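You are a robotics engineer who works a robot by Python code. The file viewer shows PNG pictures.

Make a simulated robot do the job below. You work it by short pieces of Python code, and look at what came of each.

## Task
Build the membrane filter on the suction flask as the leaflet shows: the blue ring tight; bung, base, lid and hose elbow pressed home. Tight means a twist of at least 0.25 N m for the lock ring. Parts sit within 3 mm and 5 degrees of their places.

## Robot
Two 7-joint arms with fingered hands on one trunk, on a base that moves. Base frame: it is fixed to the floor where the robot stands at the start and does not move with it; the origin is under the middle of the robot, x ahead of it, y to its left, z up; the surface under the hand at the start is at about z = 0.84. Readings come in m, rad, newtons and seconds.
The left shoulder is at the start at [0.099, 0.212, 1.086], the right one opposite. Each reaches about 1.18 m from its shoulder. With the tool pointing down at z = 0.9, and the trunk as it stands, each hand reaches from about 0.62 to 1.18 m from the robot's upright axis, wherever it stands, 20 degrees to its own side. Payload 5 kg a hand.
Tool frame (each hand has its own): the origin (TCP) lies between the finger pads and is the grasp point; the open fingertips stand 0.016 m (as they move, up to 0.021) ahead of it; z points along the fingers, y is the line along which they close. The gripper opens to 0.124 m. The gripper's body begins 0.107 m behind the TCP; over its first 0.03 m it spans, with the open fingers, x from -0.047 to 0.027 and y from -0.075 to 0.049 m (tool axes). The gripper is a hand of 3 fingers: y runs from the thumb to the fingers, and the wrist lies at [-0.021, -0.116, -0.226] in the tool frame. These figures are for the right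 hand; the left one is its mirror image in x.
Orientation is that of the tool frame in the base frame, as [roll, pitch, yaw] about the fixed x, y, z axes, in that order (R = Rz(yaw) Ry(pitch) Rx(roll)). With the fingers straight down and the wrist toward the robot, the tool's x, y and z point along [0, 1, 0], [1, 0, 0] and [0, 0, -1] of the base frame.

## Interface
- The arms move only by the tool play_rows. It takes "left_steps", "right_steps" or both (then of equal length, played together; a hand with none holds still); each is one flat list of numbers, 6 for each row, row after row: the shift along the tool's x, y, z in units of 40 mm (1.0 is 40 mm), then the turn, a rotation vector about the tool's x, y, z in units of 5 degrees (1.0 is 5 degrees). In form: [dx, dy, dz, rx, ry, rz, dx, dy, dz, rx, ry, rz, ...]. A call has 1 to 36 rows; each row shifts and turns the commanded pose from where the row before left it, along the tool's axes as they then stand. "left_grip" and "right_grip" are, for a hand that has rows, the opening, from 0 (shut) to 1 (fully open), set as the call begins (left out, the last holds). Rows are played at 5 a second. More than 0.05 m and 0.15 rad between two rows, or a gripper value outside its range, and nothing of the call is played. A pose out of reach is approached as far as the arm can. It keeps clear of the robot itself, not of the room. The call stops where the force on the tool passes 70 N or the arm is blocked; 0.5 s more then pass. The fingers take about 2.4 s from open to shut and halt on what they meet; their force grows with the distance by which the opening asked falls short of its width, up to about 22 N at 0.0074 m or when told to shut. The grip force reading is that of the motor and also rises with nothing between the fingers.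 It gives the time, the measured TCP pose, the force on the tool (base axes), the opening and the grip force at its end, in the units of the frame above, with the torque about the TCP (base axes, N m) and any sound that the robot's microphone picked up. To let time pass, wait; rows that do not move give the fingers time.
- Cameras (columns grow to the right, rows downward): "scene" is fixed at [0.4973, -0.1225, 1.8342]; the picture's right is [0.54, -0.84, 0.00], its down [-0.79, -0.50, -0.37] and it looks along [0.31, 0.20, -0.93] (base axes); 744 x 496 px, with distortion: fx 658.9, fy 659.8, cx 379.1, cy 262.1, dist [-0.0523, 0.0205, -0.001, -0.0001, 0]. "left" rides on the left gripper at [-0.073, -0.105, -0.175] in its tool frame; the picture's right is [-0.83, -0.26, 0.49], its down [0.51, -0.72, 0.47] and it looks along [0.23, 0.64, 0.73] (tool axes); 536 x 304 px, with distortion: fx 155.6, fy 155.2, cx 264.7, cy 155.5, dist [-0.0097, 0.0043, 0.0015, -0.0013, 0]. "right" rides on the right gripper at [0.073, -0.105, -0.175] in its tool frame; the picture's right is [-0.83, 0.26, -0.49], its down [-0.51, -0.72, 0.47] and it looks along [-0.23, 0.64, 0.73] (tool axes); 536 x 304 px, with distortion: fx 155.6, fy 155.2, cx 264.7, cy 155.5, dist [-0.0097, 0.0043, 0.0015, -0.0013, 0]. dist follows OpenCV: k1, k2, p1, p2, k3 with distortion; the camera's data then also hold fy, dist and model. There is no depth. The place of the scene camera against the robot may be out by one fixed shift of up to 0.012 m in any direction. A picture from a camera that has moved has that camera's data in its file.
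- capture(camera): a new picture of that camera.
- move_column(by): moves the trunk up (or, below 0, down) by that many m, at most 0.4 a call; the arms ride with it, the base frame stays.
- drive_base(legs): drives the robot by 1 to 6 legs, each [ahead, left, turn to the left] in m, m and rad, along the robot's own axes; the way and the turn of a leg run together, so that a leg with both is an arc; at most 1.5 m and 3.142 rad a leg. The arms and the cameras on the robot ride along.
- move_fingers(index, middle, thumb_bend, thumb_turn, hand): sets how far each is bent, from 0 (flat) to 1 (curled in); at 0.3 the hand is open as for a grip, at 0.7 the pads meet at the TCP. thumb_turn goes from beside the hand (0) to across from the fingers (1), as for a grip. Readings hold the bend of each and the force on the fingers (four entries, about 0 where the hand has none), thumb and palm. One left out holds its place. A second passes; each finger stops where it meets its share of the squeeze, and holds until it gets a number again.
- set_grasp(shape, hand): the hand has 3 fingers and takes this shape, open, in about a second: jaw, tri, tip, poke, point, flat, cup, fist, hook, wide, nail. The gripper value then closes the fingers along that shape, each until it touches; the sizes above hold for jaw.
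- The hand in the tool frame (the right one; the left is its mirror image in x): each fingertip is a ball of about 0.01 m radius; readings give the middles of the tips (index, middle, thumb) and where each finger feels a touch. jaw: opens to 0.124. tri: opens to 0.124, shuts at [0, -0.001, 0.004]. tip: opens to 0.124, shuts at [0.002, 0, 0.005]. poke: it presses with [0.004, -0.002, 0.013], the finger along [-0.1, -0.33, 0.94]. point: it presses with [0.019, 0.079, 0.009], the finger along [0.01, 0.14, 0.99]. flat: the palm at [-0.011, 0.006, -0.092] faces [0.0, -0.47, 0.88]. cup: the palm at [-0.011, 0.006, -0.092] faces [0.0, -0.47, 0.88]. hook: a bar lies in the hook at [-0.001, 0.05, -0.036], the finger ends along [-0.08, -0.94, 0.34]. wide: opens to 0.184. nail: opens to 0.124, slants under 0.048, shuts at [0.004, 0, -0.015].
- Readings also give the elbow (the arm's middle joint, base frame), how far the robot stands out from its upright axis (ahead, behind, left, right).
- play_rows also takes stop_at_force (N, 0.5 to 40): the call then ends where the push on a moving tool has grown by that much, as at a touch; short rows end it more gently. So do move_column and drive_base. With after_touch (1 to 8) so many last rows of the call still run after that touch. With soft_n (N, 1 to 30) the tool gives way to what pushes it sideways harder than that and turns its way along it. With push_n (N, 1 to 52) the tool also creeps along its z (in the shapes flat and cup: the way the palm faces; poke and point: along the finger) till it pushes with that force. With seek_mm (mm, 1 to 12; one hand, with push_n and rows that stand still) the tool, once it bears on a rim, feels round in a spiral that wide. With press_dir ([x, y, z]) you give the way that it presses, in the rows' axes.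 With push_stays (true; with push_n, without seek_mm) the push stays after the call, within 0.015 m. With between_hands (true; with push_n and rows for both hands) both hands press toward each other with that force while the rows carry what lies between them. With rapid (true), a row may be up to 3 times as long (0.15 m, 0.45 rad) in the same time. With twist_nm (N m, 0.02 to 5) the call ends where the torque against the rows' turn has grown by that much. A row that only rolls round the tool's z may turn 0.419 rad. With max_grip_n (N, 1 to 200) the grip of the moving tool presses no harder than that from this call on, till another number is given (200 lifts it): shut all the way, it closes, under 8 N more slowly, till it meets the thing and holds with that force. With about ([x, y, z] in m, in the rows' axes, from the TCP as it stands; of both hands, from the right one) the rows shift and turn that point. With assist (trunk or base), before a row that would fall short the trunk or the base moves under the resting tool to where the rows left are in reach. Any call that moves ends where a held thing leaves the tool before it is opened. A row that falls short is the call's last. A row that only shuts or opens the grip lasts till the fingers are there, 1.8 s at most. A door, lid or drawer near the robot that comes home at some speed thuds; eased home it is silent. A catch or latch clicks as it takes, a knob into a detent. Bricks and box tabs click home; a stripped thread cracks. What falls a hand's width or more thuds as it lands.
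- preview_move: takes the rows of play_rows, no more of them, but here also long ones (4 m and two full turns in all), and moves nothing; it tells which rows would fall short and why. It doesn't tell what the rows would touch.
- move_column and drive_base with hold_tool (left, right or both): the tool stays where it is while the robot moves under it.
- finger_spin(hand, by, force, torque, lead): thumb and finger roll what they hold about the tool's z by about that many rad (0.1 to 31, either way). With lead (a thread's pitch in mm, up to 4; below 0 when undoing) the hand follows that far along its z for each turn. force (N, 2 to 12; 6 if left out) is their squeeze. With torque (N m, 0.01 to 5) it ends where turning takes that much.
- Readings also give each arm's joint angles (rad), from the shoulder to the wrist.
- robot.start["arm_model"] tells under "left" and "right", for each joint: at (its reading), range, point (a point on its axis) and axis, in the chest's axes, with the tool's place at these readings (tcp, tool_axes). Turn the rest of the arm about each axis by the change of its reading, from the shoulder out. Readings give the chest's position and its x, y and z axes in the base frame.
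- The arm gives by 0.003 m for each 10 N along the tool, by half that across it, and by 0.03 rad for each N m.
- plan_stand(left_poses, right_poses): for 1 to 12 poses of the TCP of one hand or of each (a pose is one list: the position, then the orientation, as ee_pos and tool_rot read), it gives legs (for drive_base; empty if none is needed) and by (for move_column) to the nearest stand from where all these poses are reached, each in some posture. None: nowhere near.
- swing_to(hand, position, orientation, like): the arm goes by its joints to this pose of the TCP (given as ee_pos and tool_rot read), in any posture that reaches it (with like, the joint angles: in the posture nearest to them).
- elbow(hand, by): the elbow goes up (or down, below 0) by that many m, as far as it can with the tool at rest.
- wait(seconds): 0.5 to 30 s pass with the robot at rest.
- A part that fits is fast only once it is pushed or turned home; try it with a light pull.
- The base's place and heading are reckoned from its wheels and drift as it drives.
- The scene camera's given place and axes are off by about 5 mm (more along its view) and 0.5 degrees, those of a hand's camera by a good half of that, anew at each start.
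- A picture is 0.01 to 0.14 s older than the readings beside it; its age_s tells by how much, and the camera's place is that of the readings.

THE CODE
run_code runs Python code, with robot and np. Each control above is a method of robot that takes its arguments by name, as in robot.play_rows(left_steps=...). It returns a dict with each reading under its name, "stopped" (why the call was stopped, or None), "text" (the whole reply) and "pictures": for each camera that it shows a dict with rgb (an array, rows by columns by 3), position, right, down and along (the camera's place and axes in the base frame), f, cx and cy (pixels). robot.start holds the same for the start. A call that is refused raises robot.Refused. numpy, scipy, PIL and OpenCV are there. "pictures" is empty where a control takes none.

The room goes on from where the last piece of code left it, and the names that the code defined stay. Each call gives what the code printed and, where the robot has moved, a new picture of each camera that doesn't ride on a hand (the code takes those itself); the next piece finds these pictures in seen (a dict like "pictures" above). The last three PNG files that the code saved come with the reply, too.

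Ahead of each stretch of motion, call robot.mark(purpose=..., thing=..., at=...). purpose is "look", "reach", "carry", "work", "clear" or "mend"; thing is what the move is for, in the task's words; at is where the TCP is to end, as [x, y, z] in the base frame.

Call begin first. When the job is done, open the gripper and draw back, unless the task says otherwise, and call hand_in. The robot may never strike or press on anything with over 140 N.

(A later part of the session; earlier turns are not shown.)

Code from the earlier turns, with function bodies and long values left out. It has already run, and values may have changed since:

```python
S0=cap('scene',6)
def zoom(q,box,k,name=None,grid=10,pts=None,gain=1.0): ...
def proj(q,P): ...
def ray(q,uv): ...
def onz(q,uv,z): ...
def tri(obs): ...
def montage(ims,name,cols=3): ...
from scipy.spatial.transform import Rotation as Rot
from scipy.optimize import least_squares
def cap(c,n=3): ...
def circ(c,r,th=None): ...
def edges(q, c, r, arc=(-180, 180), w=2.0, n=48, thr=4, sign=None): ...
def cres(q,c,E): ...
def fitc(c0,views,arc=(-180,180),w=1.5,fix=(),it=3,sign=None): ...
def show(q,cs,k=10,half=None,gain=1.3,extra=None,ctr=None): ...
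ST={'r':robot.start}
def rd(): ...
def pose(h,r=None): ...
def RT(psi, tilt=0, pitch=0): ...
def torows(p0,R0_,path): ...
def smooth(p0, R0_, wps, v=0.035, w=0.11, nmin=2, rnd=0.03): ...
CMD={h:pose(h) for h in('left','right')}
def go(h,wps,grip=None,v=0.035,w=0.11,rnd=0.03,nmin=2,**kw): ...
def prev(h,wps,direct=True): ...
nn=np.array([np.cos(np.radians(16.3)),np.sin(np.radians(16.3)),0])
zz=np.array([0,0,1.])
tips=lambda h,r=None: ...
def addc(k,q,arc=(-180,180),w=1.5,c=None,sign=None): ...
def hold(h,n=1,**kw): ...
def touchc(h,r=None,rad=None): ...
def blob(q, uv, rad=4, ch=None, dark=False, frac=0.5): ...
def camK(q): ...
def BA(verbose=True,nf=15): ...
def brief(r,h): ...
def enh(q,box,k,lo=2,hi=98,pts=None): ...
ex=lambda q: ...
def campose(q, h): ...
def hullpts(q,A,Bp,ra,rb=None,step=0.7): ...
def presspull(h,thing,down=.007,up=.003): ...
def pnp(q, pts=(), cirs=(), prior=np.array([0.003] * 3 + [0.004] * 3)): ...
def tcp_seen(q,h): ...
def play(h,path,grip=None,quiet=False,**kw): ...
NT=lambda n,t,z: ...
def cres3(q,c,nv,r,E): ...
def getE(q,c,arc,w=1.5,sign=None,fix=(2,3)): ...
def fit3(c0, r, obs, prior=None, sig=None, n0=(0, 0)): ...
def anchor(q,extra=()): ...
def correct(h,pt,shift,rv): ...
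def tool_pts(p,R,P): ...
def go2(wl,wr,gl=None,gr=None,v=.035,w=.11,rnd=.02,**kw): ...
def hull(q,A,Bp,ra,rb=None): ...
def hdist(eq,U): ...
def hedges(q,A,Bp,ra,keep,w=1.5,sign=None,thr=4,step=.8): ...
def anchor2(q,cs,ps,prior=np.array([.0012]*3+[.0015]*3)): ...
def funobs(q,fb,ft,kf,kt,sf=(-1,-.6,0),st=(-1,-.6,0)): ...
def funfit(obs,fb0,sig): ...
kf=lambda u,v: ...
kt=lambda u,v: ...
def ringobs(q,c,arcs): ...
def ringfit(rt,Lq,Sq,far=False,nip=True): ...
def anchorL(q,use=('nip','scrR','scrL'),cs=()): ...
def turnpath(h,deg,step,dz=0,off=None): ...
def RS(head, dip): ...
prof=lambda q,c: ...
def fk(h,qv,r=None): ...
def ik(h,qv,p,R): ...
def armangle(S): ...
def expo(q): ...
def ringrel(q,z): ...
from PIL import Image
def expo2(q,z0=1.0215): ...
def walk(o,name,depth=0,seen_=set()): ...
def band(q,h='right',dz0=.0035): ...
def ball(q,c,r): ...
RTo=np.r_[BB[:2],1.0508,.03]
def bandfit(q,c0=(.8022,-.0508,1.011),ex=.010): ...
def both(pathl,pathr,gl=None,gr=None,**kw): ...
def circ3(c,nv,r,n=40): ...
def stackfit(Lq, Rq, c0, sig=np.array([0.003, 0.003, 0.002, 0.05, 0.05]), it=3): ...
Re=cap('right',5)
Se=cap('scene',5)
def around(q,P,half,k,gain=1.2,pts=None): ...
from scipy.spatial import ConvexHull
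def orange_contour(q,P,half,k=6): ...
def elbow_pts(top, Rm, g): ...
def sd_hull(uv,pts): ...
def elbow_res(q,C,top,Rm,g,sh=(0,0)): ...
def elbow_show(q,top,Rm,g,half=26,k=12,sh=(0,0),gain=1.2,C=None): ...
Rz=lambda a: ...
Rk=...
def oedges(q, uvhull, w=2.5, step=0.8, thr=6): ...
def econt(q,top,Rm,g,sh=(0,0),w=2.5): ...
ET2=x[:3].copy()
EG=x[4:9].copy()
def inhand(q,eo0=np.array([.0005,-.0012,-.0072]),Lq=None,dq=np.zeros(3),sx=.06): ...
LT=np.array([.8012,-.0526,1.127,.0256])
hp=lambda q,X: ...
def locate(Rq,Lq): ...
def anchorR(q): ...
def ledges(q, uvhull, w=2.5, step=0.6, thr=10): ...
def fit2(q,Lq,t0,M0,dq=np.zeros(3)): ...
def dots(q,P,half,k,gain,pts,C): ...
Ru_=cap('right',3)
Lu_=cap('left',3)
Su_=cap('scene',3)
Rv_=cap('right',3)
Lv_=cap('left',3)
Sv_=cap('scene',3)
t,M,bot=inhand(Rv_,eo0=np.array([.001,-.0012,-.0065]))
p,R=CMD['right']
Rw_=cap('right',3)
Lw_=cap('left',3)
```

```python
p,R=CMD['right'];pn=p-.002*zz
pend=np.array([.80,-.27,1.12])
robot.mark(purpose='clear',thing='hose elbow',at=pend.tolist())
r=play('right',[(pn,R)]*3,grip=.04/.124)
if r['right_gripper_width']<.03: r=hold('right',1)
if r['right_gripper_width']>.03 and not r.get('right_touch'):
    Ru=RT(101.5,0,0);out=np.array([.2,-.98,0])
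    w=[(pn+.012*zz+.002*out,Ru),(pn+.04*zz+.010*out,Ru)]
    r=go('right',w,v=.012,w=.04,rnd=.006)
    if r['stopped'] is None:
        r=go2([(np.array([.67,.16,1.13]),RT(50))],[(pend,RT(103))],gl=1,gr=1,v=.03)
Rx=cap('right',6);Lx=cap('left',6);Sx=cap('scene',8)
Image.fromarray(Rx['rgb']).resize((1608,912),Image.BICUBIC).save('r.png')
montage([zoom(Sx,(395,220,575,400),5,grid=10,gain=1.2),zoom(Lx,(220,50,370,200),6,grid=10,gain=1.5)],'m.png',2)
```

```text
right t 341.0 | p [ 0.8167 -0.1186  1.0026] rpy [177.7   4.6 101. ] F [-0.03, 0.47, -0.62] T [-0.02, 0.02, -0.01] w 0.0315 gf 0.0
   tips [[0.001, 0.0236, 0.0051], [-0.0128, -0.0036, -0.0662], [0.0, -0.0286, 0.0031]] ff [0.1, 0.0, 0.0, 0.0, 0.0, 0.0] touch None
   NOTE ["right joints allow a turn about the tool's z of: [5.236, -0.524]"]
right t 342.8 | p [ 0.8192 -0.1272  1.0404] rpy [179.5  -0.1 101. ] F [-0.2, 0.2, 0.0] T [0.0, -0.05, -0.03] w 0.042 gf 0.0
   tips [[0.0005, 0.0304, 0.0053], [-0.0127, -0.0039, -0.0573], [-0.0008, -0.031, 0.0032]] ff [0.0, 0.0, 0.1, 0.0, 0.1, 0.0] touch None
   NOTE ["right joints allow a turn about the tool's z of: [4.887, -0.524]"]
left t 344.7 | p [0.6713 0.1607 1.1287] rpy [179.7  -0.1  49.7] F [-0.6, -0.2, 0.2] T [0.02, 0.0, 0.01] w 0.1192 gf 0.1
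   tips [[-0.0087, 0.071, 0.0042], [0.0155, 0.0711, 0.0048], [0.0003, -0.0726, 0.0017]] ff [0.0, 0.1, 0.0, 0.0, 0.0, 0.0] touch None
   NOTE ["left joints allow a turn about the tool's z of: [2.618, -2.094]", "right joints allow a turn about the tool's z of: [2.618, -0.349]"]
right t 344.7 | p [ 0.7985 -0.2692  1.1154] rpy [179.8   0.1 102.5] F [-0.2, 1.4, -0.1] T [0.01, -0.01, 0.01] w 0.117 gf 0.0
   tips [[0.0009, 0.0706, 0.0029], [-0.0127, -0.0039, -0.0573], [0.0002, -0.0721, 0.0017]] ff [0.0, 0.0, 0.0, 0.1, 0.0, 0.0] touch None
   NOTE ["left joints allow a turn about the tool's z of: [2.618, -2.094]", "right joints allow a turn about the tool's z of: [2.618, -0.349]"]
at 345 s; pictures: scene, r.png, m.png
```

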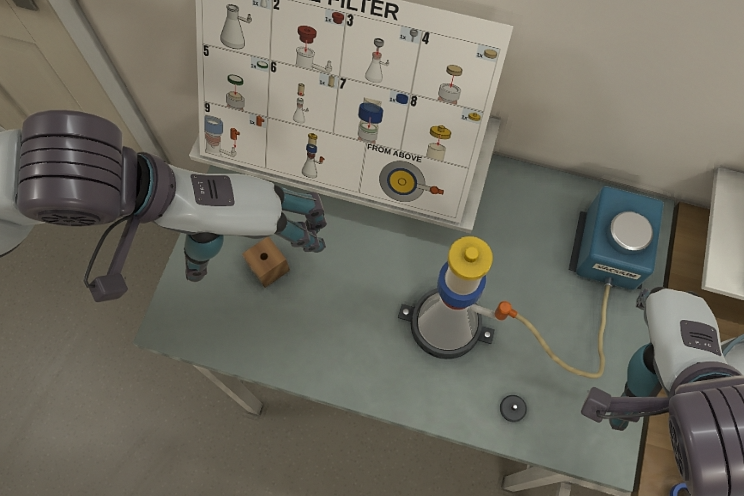

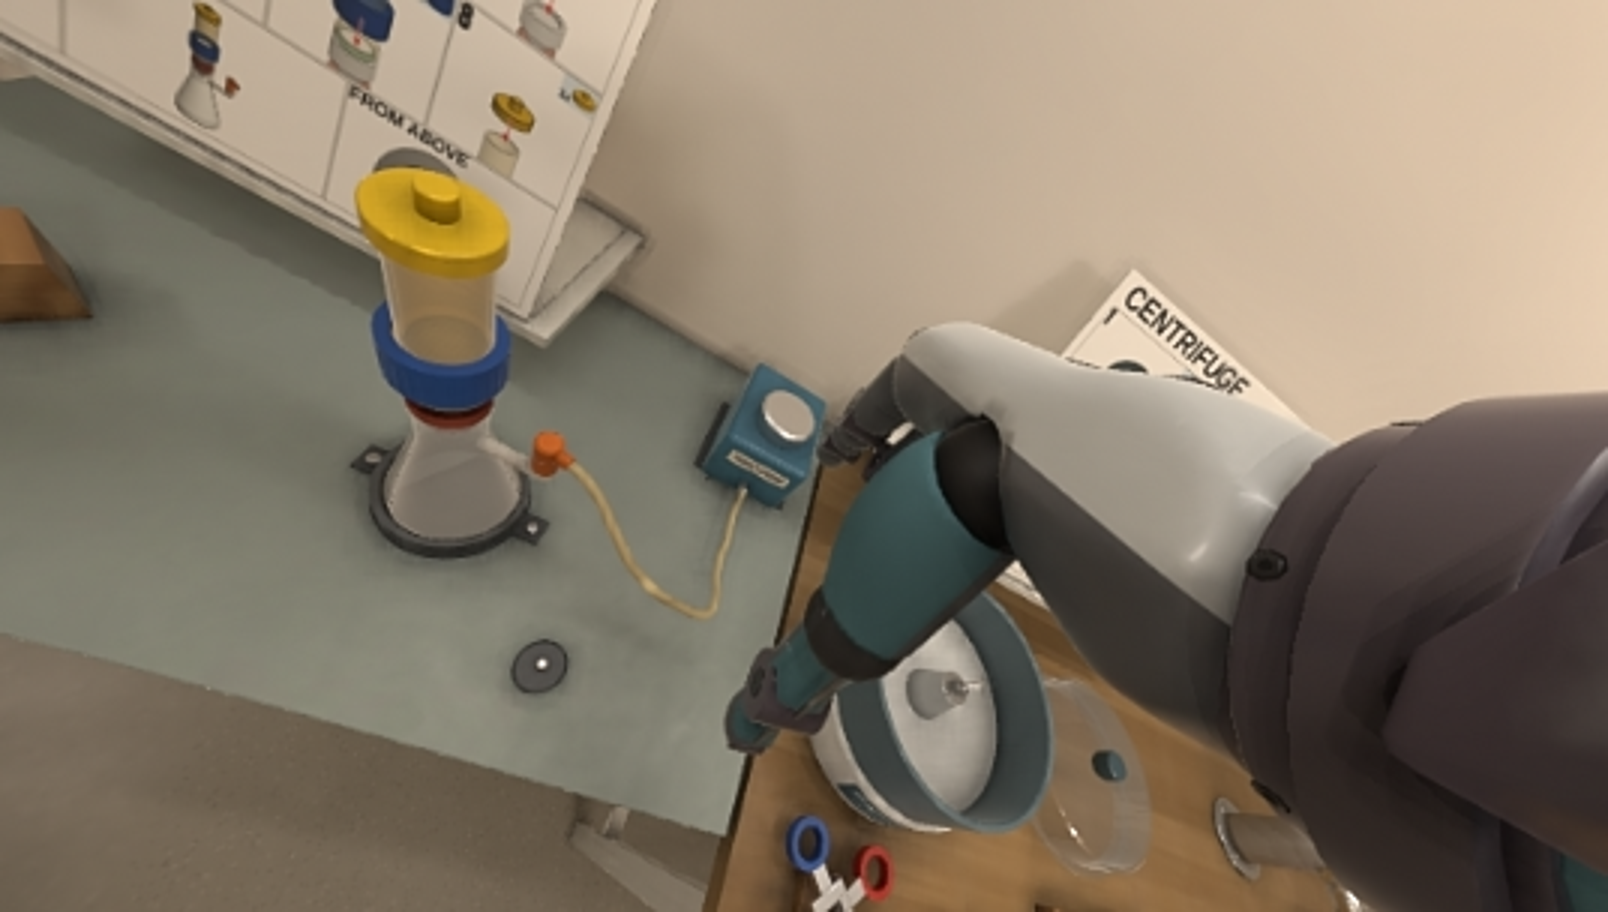

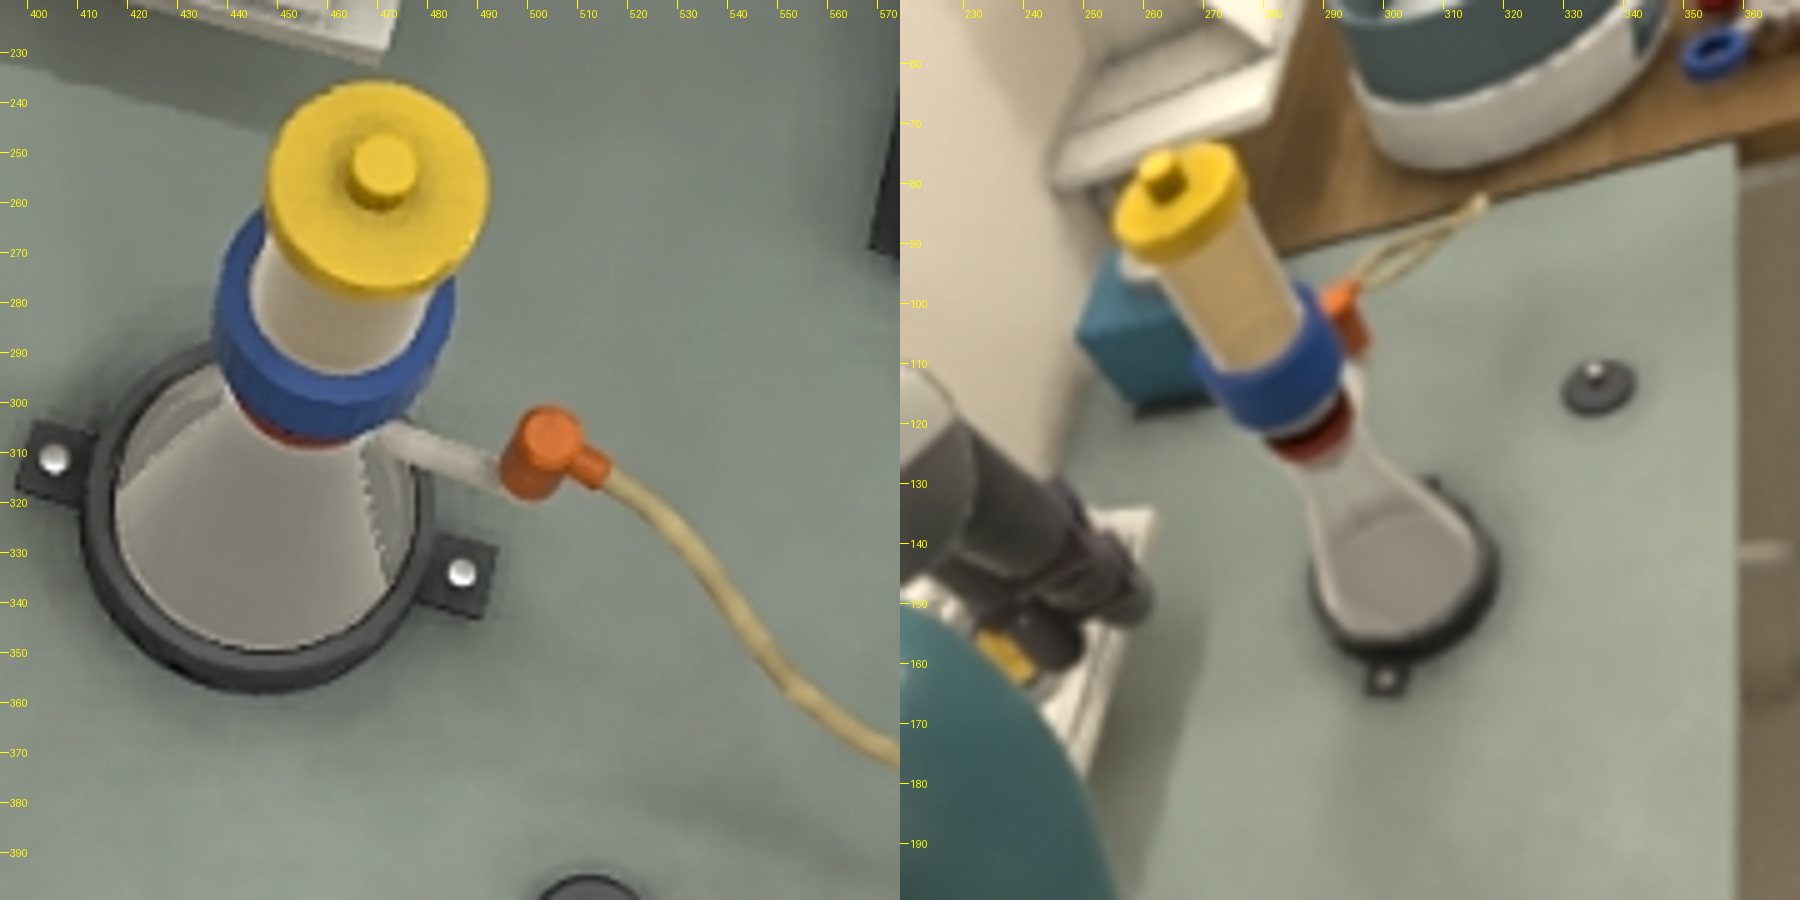

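```python
for q in (Rx,Lx,Sx):q['d']=np.zeros(6)
lt=fitc(LT,[(Sx,(70,290))],fix=(2,3),w=2.5)[0];rt=fitc(RTo,[(Sx,(-120,120))],fix=(2,3),w=2)[0];print('lid',lt,'ring',rt)
views=[Sx,Rx];x=np.r_[.8165,-.1175,1.0055,-.085,0,0,0,0]
def modE(x): return x[:3],Rot.from_rotvec([x[4]*10,x[5]*10,0]).as_matrix()@Rz(x[3]*1000)
for it in range(4):
    t,M=modE(x);Cs=[econt(Sx,t,M,EG,(0,0),2.),econt(Rx,t,M,EG,x[6:8]*1000,2.5)]
    def f(x):
        t,M=modE(x)
        return np.concatenate([elbow_res(Sx,Cs[0],t,M,EG)/.2/np.sqrt(len(Cs[0])/25),elbow_res(Rx,Cs[1],t,M,EG,x[6:8]*1000)/.2/np.sqrt(len(Cs[1])/25),x[6:8]*1000/.8,[(x[2]-1.005)/.0015],x[4:6]*10/.03])
    s=least_squares(f,x,loss='soft_l1',x_scale=.001);x=s.x
t,M=modE(x);sd=np.sqrt(np.diag(np.linalg.inv(s.jac.T@s.jac)));bot=t-M[:,2]*EG[1]
print('top',t,'bottom',bot,'yaw',x[3]*1000,'+-',sd[3]*1000,'tilt',np.degrees(x[4:6]*10),'rms',np.sqrt(np.mean(s.fun**2)))
ax=rt[:2]+(rt[:2]-lt[:2])*(1.0508-.975)/(1.127-1.0508)*0
print('side arm',np.degrees(np.arctan2(bot[1]-ax[1],bot[0]-ax[0])),np.hypot(*(bot[:2]-ax)))
ims=[]
for q,C,sh in ((Sx,Cs[0],(0,0)),(Rx,Cs[1],x[6:8]*1000)):
    pts=[(lambda u:u[ConvexHull(u).vertices])(proj(q,X)+sh) for X in elbow_pts(t,M,EG)]
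    line=t-.0101*zz+np.outer(np.arange(0,.04,.002),np.r_[(bot[:2]-ax)/np.hypot(*(bot[:2]-ax)),0])
    ims.append(dots(q,t-.012*zz,22,20,1.3,pts+[proj(q,line)+sh],C))
montage(ims,'m.png',2)
```

```text
lid [ 0.8024 -0.0539  1.127   0.0256] ring [ 0.8031 -0.053   1.0508  0.03  ]
top [ 0.8169 -0.1178  1.0014] bottom [ 0.8167 -0.1177  0.9692] yaw -83.49191304482423 +- 0.7297284060539734 tilt [0.1927 0.3034] rms 0.7487655080329998
side arm -78.09663690343126 0.0660485750970355
at 345 s; pictures: m.png
```

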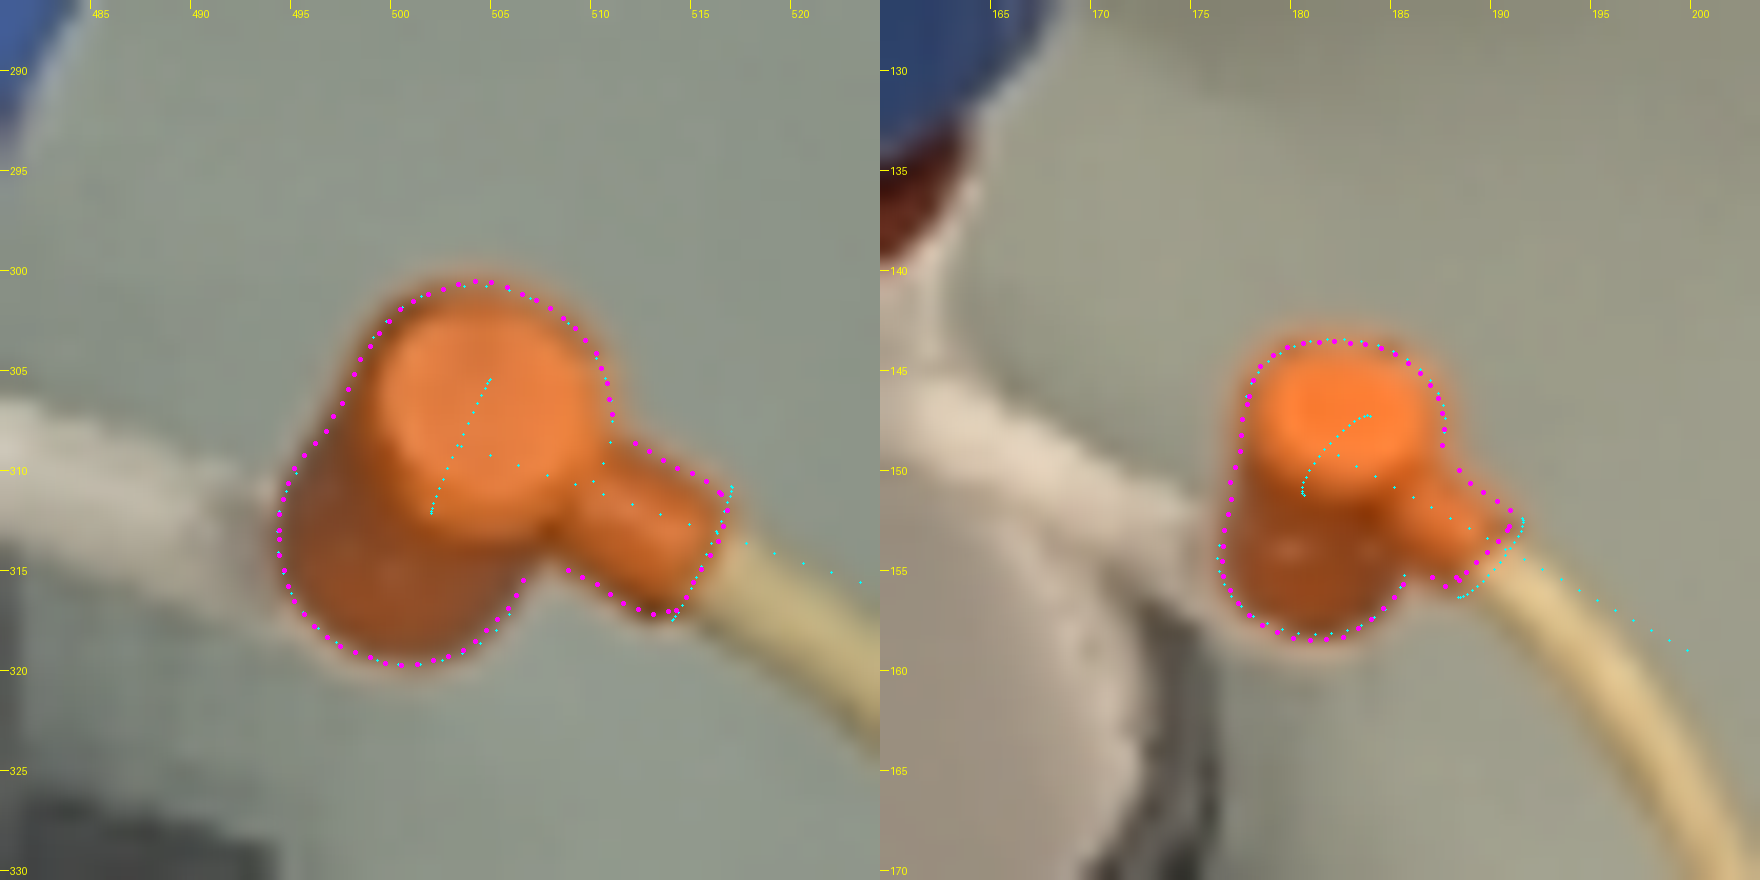

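```python
r=robot.wait(seconds=4);ST['r']=r;print([l for l in r['text'].split('\n') if 'heard' in l])
Sy=cap('scene',24);Ry=cap('right',12)
def yawfit(S,top0,yaw0,keep=None,w=2.):
    S['d']=np.zeros(6);x=np.r_[top0[:2],yaw0/1000]
    for it in range(4):
        C=econt(S,np.r_[x[:2],top0[2]],Rz(x[2]*1000),EG,(0,0),w)
        if keep is not None:C=C[keep(C)]
        s=least_squares(lambda x:elbow_res(S,C,np.r_[x[:2],top0[2]],Rz(x[2]*1000),EG)/.2/np.sqrt(len(C)/25),x,loss='soft_l1',x_scale=.001);x=s.x
    return x[:2],x[2]*1000,C
for nm,S,t0,y0 in (('peg S0',S0,ET2,-74),('peg Se',Se,ET2,-74),('Sx',Sx,[.8169,-.1178,1.004],-83),('Sy',Sy,[.8169,-.1178,1.004],-83)):
    xy,yw,C=yawfit(S,np.array(t0),y0);print(nm,xy,round(yw,1))
for nm,S,t0,y0 in (('Rx',Rx,[.8169,-.1178,1.004],-83),('Ry',Ry,[.8169,-.1178,1.004],-83),('peg Rk',Rk,ET2,-74),('peg Re',Re,ET2,-74)):
    xy,yw,C=yawfit(S,np.array(t0),y0,w=2.5);print(nm,xy,round(yw,1))
Sy['d']=np.zeros(6)
rt=fitc(RTo,[(Sy,(-120,120))],fix=(2,3),w=2)[0];bg=fitc(np.r_[rt[:2],.9892,.0229],[(Sy,(-35,35))],fix=(2,3),w=2,sign=(1,1,1))[0];print(rt,bg)
xy,yw,C=yawfit(Sy,np.array([.8169,-.1178,1.004]),-83);print('arm',np.degrees(np.arctan2(xy[1]-rt[1],xy[0]-rt[0])),np.hypot(*(xy-rt[:2])))
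montage([zoom(Sy,(465,290,535,335),14,grid=10,gain=1.2),zoom(Sy,(385,160,455,205),14,grid=10,gain=1.1)],'m.png',2)
```

```text
[]
peg S0 [ 0.7417 -0.2036] -73.0
peg Se [ 0.7416 -0.2037] -72.9
Sx [ 0.8159 -0.1177] -84.1
Sy [ 0.8158 -0.1177] -83.9
Rx [ 0.8148 -0.1183] -83.0
Ry [ 0.8148 -0.1185] -79.4
peg Rk [ 0.7418 -0.2042] -71.3
peg Re [ 0.7411 -0.2049] -74.5
[ 0.8031 -0.053   1.0508  0.03  ] [ 0.8033 -0.053   0.9892  0.0229]
arm -78.83771640266606 0.06589174520101315
at 353 s; pictures: scene, m.png
```

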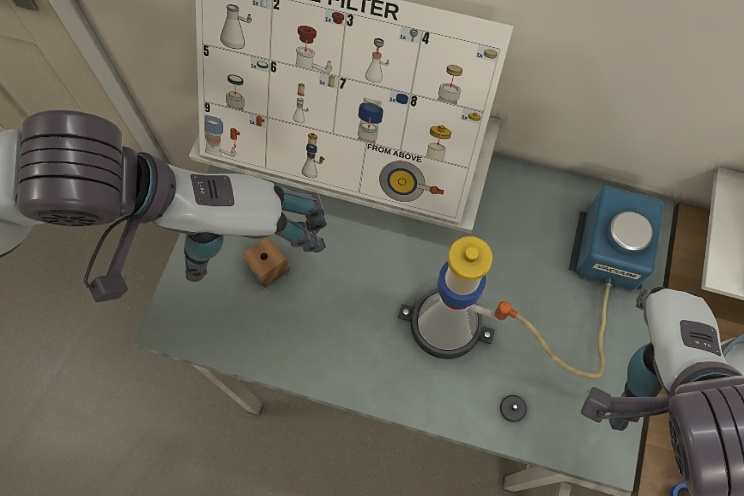

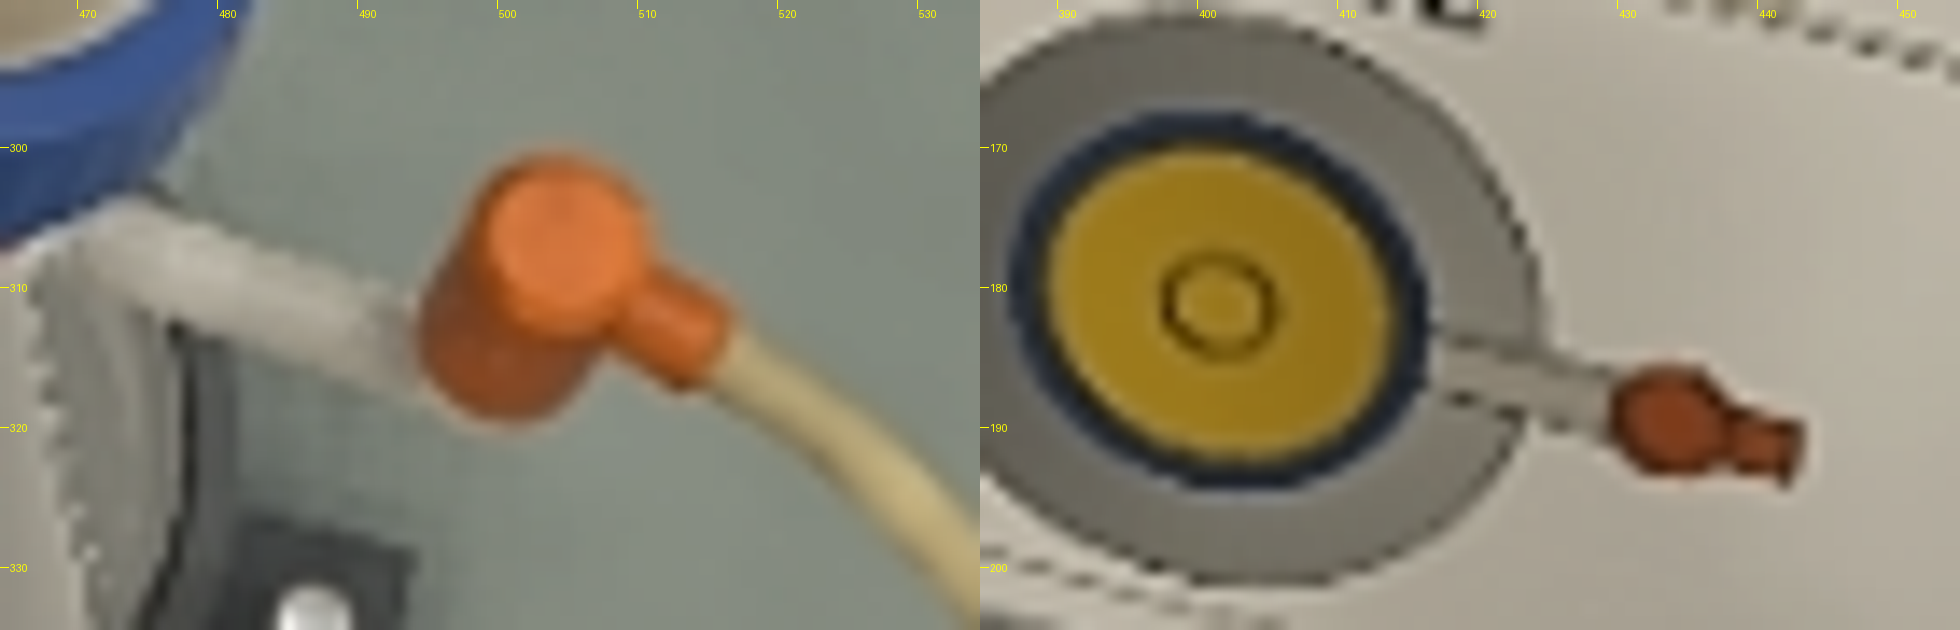

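```python
def RSL(head,dip):
    h,d=np.radians(head),np.radians(dip)
    z=np.array([np.cos(h)*np.cos(d),np.sin(h)*np.cos(d),-np.sin(d)]);y=np.array([-np.sin(h),np.cos(h),0]);return np.c_[np.cross(y,z),y,z]
for h in ('left','right'): CMD[h]=((CMD[h][0]+2*pose(h)[0])/3,CMD[h][1])
AX=np.array([.8031,-.0530]);RL=RSL(-80,20)
pL=np.r_[AX,.9665]-RL@np.array([-.001,-.003,.004]);pLpre=pL-RL[:,2]*.085;print(pL,pLpre)
wl=[(pL-RL[:,2]*.15+.02*zz,RL),(pLpre,RL)]
r=robot.preview_move(left_steps=torows(*CMD['left'],smooth(*CMD['left'],wl+[(pL,RL)],.03,.12,2,.02)));print(r['text'])
ETOP=np.array([.8161,-.1178,1.0045]);RR=RS(95.5,55);pinch=np.array([.0014,-.0012,.004])
pR=ETOP-.012*zz-RR@pinch;pRpre=pR-RR[:,2]*.045+.005*zz;print(pR,pRpre)
wr=[(pRpre-RR[:,2]*.03,RR),(pRpre,RR)]
prev('right',wr+[(pR,RR),(pR+.025*zz,RS(106,55)),(pR,RS(106,62))])
pa=smooth(*CMD['left'],wl,.03,.12,2,.02);print(len(pa))
for p,R in pa[::2]: print(p.round(3),'index n',((p+R@[0,.075,0])@nn).round(3),'wrist',(p+R@[.021,-.116,-.226]).round(3))
```

```text
[ 0.8053 -0.0484  0.9669] [0.7915 0.0302 0.996 ]
every row is in reach
left fingertips at the last pose, as now bent (base frame): [[0.876, -0.044, 0.975], [0.875, -0.037, 0.951], [0.733, -0.063, 0.967]]
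[ 0.8176 -0.1211  0.995 ] [ 0.8201 -0.1468  1.0368]
every row is in reach
right fingertips at the last pose, as now bent (base frame): [[0.886, -0.101, 0.992], [0.825, -0.159, 1.038], [0.749, -0.14, 0.991]]
17
[0.671 0.16  1.129] index n 0.731 wrist [0.596 0.252 1.354]
[0.686 0.15  1.116] index n 0.749 wrist [0.61  0.271 1.327]
[0.705 0.139 1.101] index n 0.771 wrist [0.622 0.29  1.289]
[0.723 0.127 1.086] index n 0.792 wrist [0.629 0.302 1.246]
[0.742 0.115 1.071] index n 0.812 wrist [0.632 0.307 1.199]
[0.76  0.104 1.056] index n 0.831 wrist [0.631 0.302 1.15 ]
[0.778 0.091 1.04 ] index n 0.847 wrist [0.629 0.288 1.103]
[0.788 0.048 1.008] index n 0.845 wrist [0.636 0.244 1.066]
[0.791 0.03  0.996] index n 0.843 wrist [0.639 0.226 1.054]
at 355 s; pictures: scene
```

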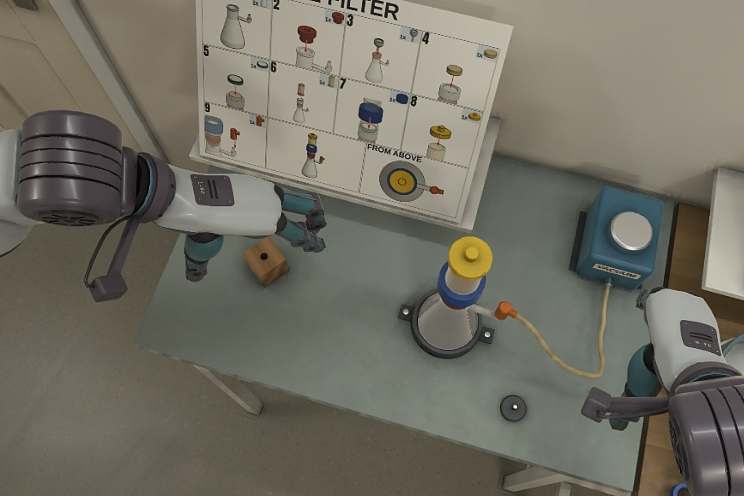

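```python
robot.mark(purpose='mend',thing='hose elbow',at=pR.tolist())
r=go2(wl,wr,gl=.6,gr=.3,v=.03,w=.12,rnd=.02)
Rz1=cap('right',4);Lz1=cap('left',4);Sz1=cap('scene',4)
for q in (Rz1,Lz1,Sz1):q['d']=np.zeros(6)
ring=np.r_[AX,1.0508,.0221];rb=np.r_[AX,1.021,.03];bgb=np.r_[AX,.9892,.0229]
Me=Rz(-84.5)
montage([around(Rz1,ETOP-.012*zz,30,11,1.4,pts=[hp(Rz1,X) for X in elbow_pts(ETOP,Me,EG)]),show(Lz1,[ring,rb,bgb],k=7,half=47,gain=1.5),around(Sz1,ETOP-.012*zz,47,7,1.2)],'m.png',3)
```

```text
left t 359.2 | p [0.7919 0.0303 0.9972] rpy [179.6  70.2  99.2] F [1.5, -1.0, 0.2] T [0.02, 0.01, 0.03] w 0.0758 gf 0.1
   tips [[-0.0075, 0.0471, 0.0046], [0.0147, 0.0468, 0.0043], [-0.0005, -0.0481, 0.0036]] ff [0.1, 0.0, 0.0, 0.1, 0.0, 0.0] touch None
   NOTE ["left joints allow a turn about the tool's z of: [6.283, -2.618]", "right joints allow a turn about the tool's z of: [5.585, -0.524]"]
right t 359.2 | p [ 0.8186 -0.1453  1.0365] rpy [179.6 -34.8  95.2] F [-0.6, -0.3, 0.4] T [0.02, -0.01, -0.01] w 0.0357 gf 0.1
   tips [[0.0011, 0.0285, 0.0046], [-0.0127, -0.0039, -0.0573], [0.0006, -0.0291, 0.0038]] ff [0.0, 0.0, 0.0, 0.0, 0.0, 0.0] touch None
   NOTE ["left joints allow a turn about the tool's z of: [6.283, -2.618]", "right joints allow a turn about the tool's z of: [5.585, -0.524]"]
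at 359 s; pictures: scene, m.png
```

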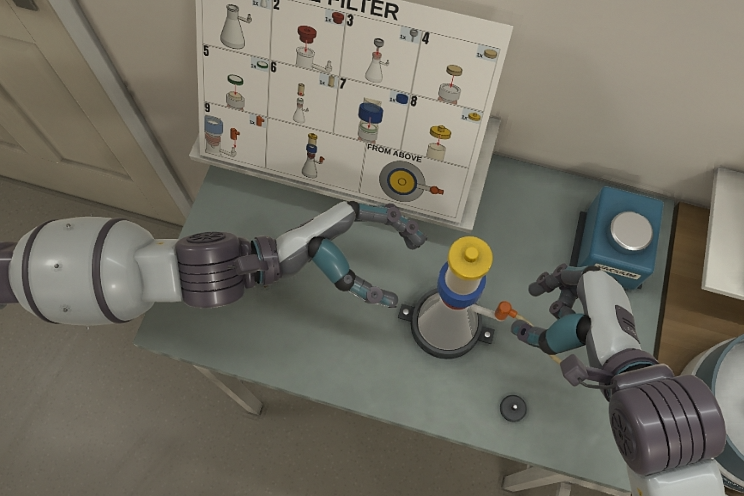

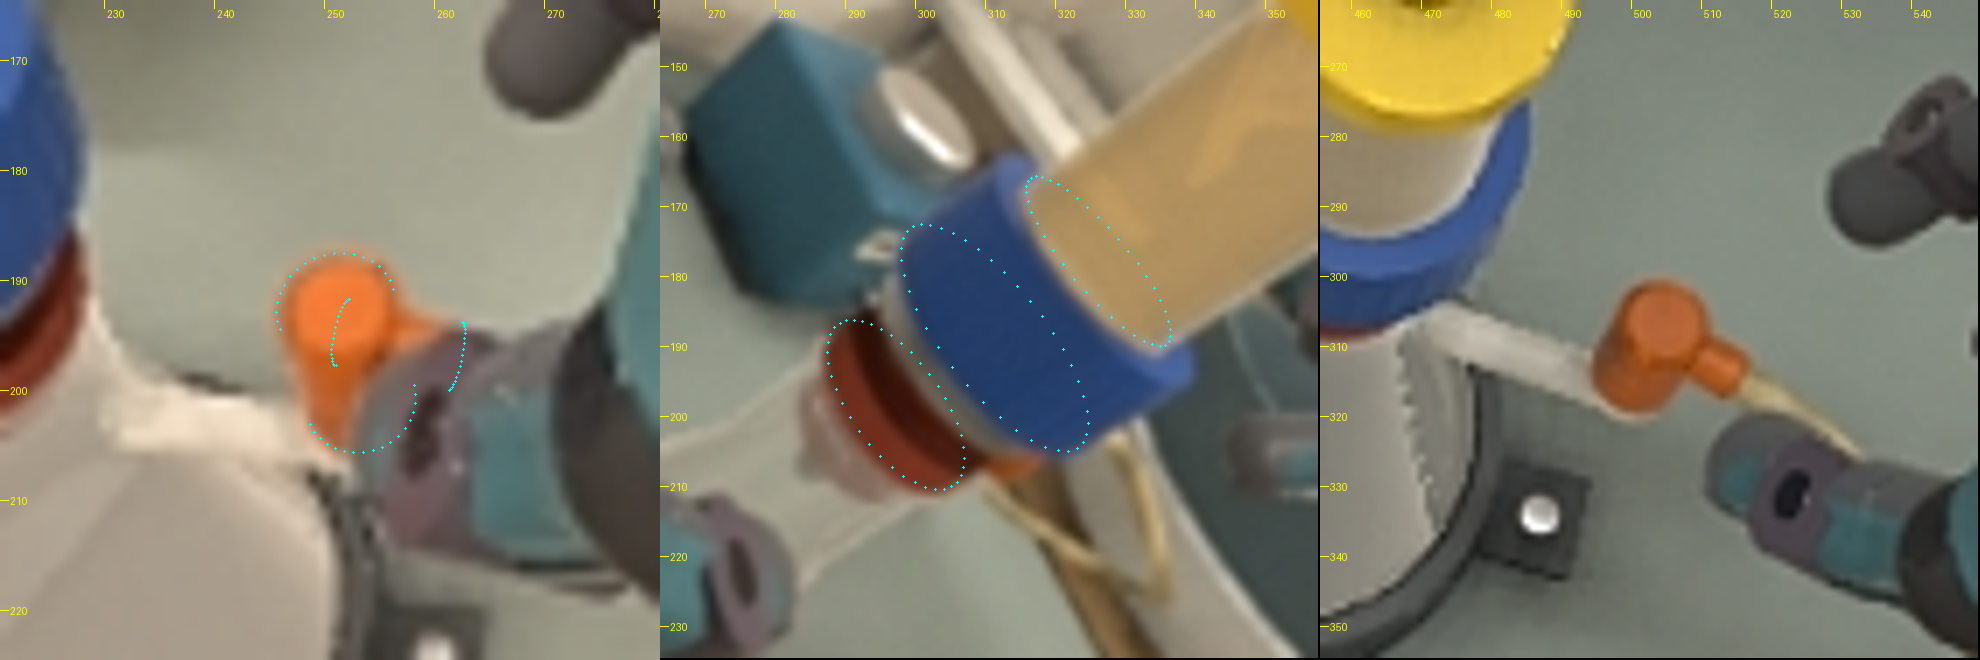

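```python
Sa=cap('scene');La=cap('left');Ra=cap('right')
Image.fromarray(Sa['rgb']).resize((1488,992),Image.BICUBIC).save('a.png')
montage([Image.fromarray(La['rgb']).resize((1608,912),Image.BICUBIC),Image.fromarray(Ra['rgb']).resize((1608,912),Image.BICUBIC)],'b.png',cols=1)
around(Sa,ETOP,70,9).save('c.png')
print(ST['r']['text'])
```

```text
time_s: 359.2
left_ee_pos: [0.7919, 0.0303, 0.9972]
left_tool_rot: [3.135, 1.225, 1.731]
left_ft_force: [1.5, -1.0, 0.2]
left_ft_torque: [0.02, 0.01, 0.03]
left_gripper_width: 0.0758
left_grasp_force: 0.1
left_shape: jaw
left_bend: [0.46, 0.46, 0.45, 0.99]
left_finger forces: [0.1, 0.0, 0.0, 0.1, 0.0, 0.0]
left_fingertips: [[-0.0075, 0.0471, 0.0046], [0.0147, 0.0468, 0.0043], [-0.0005, -0.0481, 0.0036]]
left_joint angles: [1.906, 0.972, -1.286, 2.039, 0.77, -0.487, 2.053]
left_elbow: [0.3888, 0.5888, 1.0088]
right_ee_pos: [0.8186, -0.1453, 1.0365]
right_tool_rot: [3.135, -0.608, 1.661]
right_ft_force: [-0.6, -0.3, 0.4]
right_ft_torque: [0.02, -0.01, -0.01]
right_gripper_width: 0.0357
right_grasp_force: 0.1
right_shape: tip
right_bend: [0.57, 0.93, 0.58, 1.0]
right_finger forces: [0.0, 0.0, 0.0, 0.0, 0.0, 0.0]
right_fingertips: [[0.0011, 0.0285, 0.0046], [-0.0127, -0.0039, -0.0573], [0.0006, -0.0291, 0.0038]]
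right_joint angles: [1.901, 0.883, -0.894, 1.778, -1.738, 1.178, -2.218]
right_elbow: [0.417, -0.5622, 1.0132]
left joints allow a turn about the tool's z of: [6.283, -2.618]
right joints allow a turn about the tool's z of: [5.585, -0.524]
trunk travel left (down, up): [-0.277, 0.287]
robot x, y, heading: [-0.0024, 0.0032, 0.006]
stands out: [0.88, 0.297, 0.674, 0.659]
chest position: [0.083, -0.0002, 1.0997]
chest axes: [[0.8079, 0.0, -0.5894], [0.0, 1.0, -0.0001], [0.5894, 0.0001, 0.8079]]
at 359 s; pictures: a.png, b.png, c.png
```

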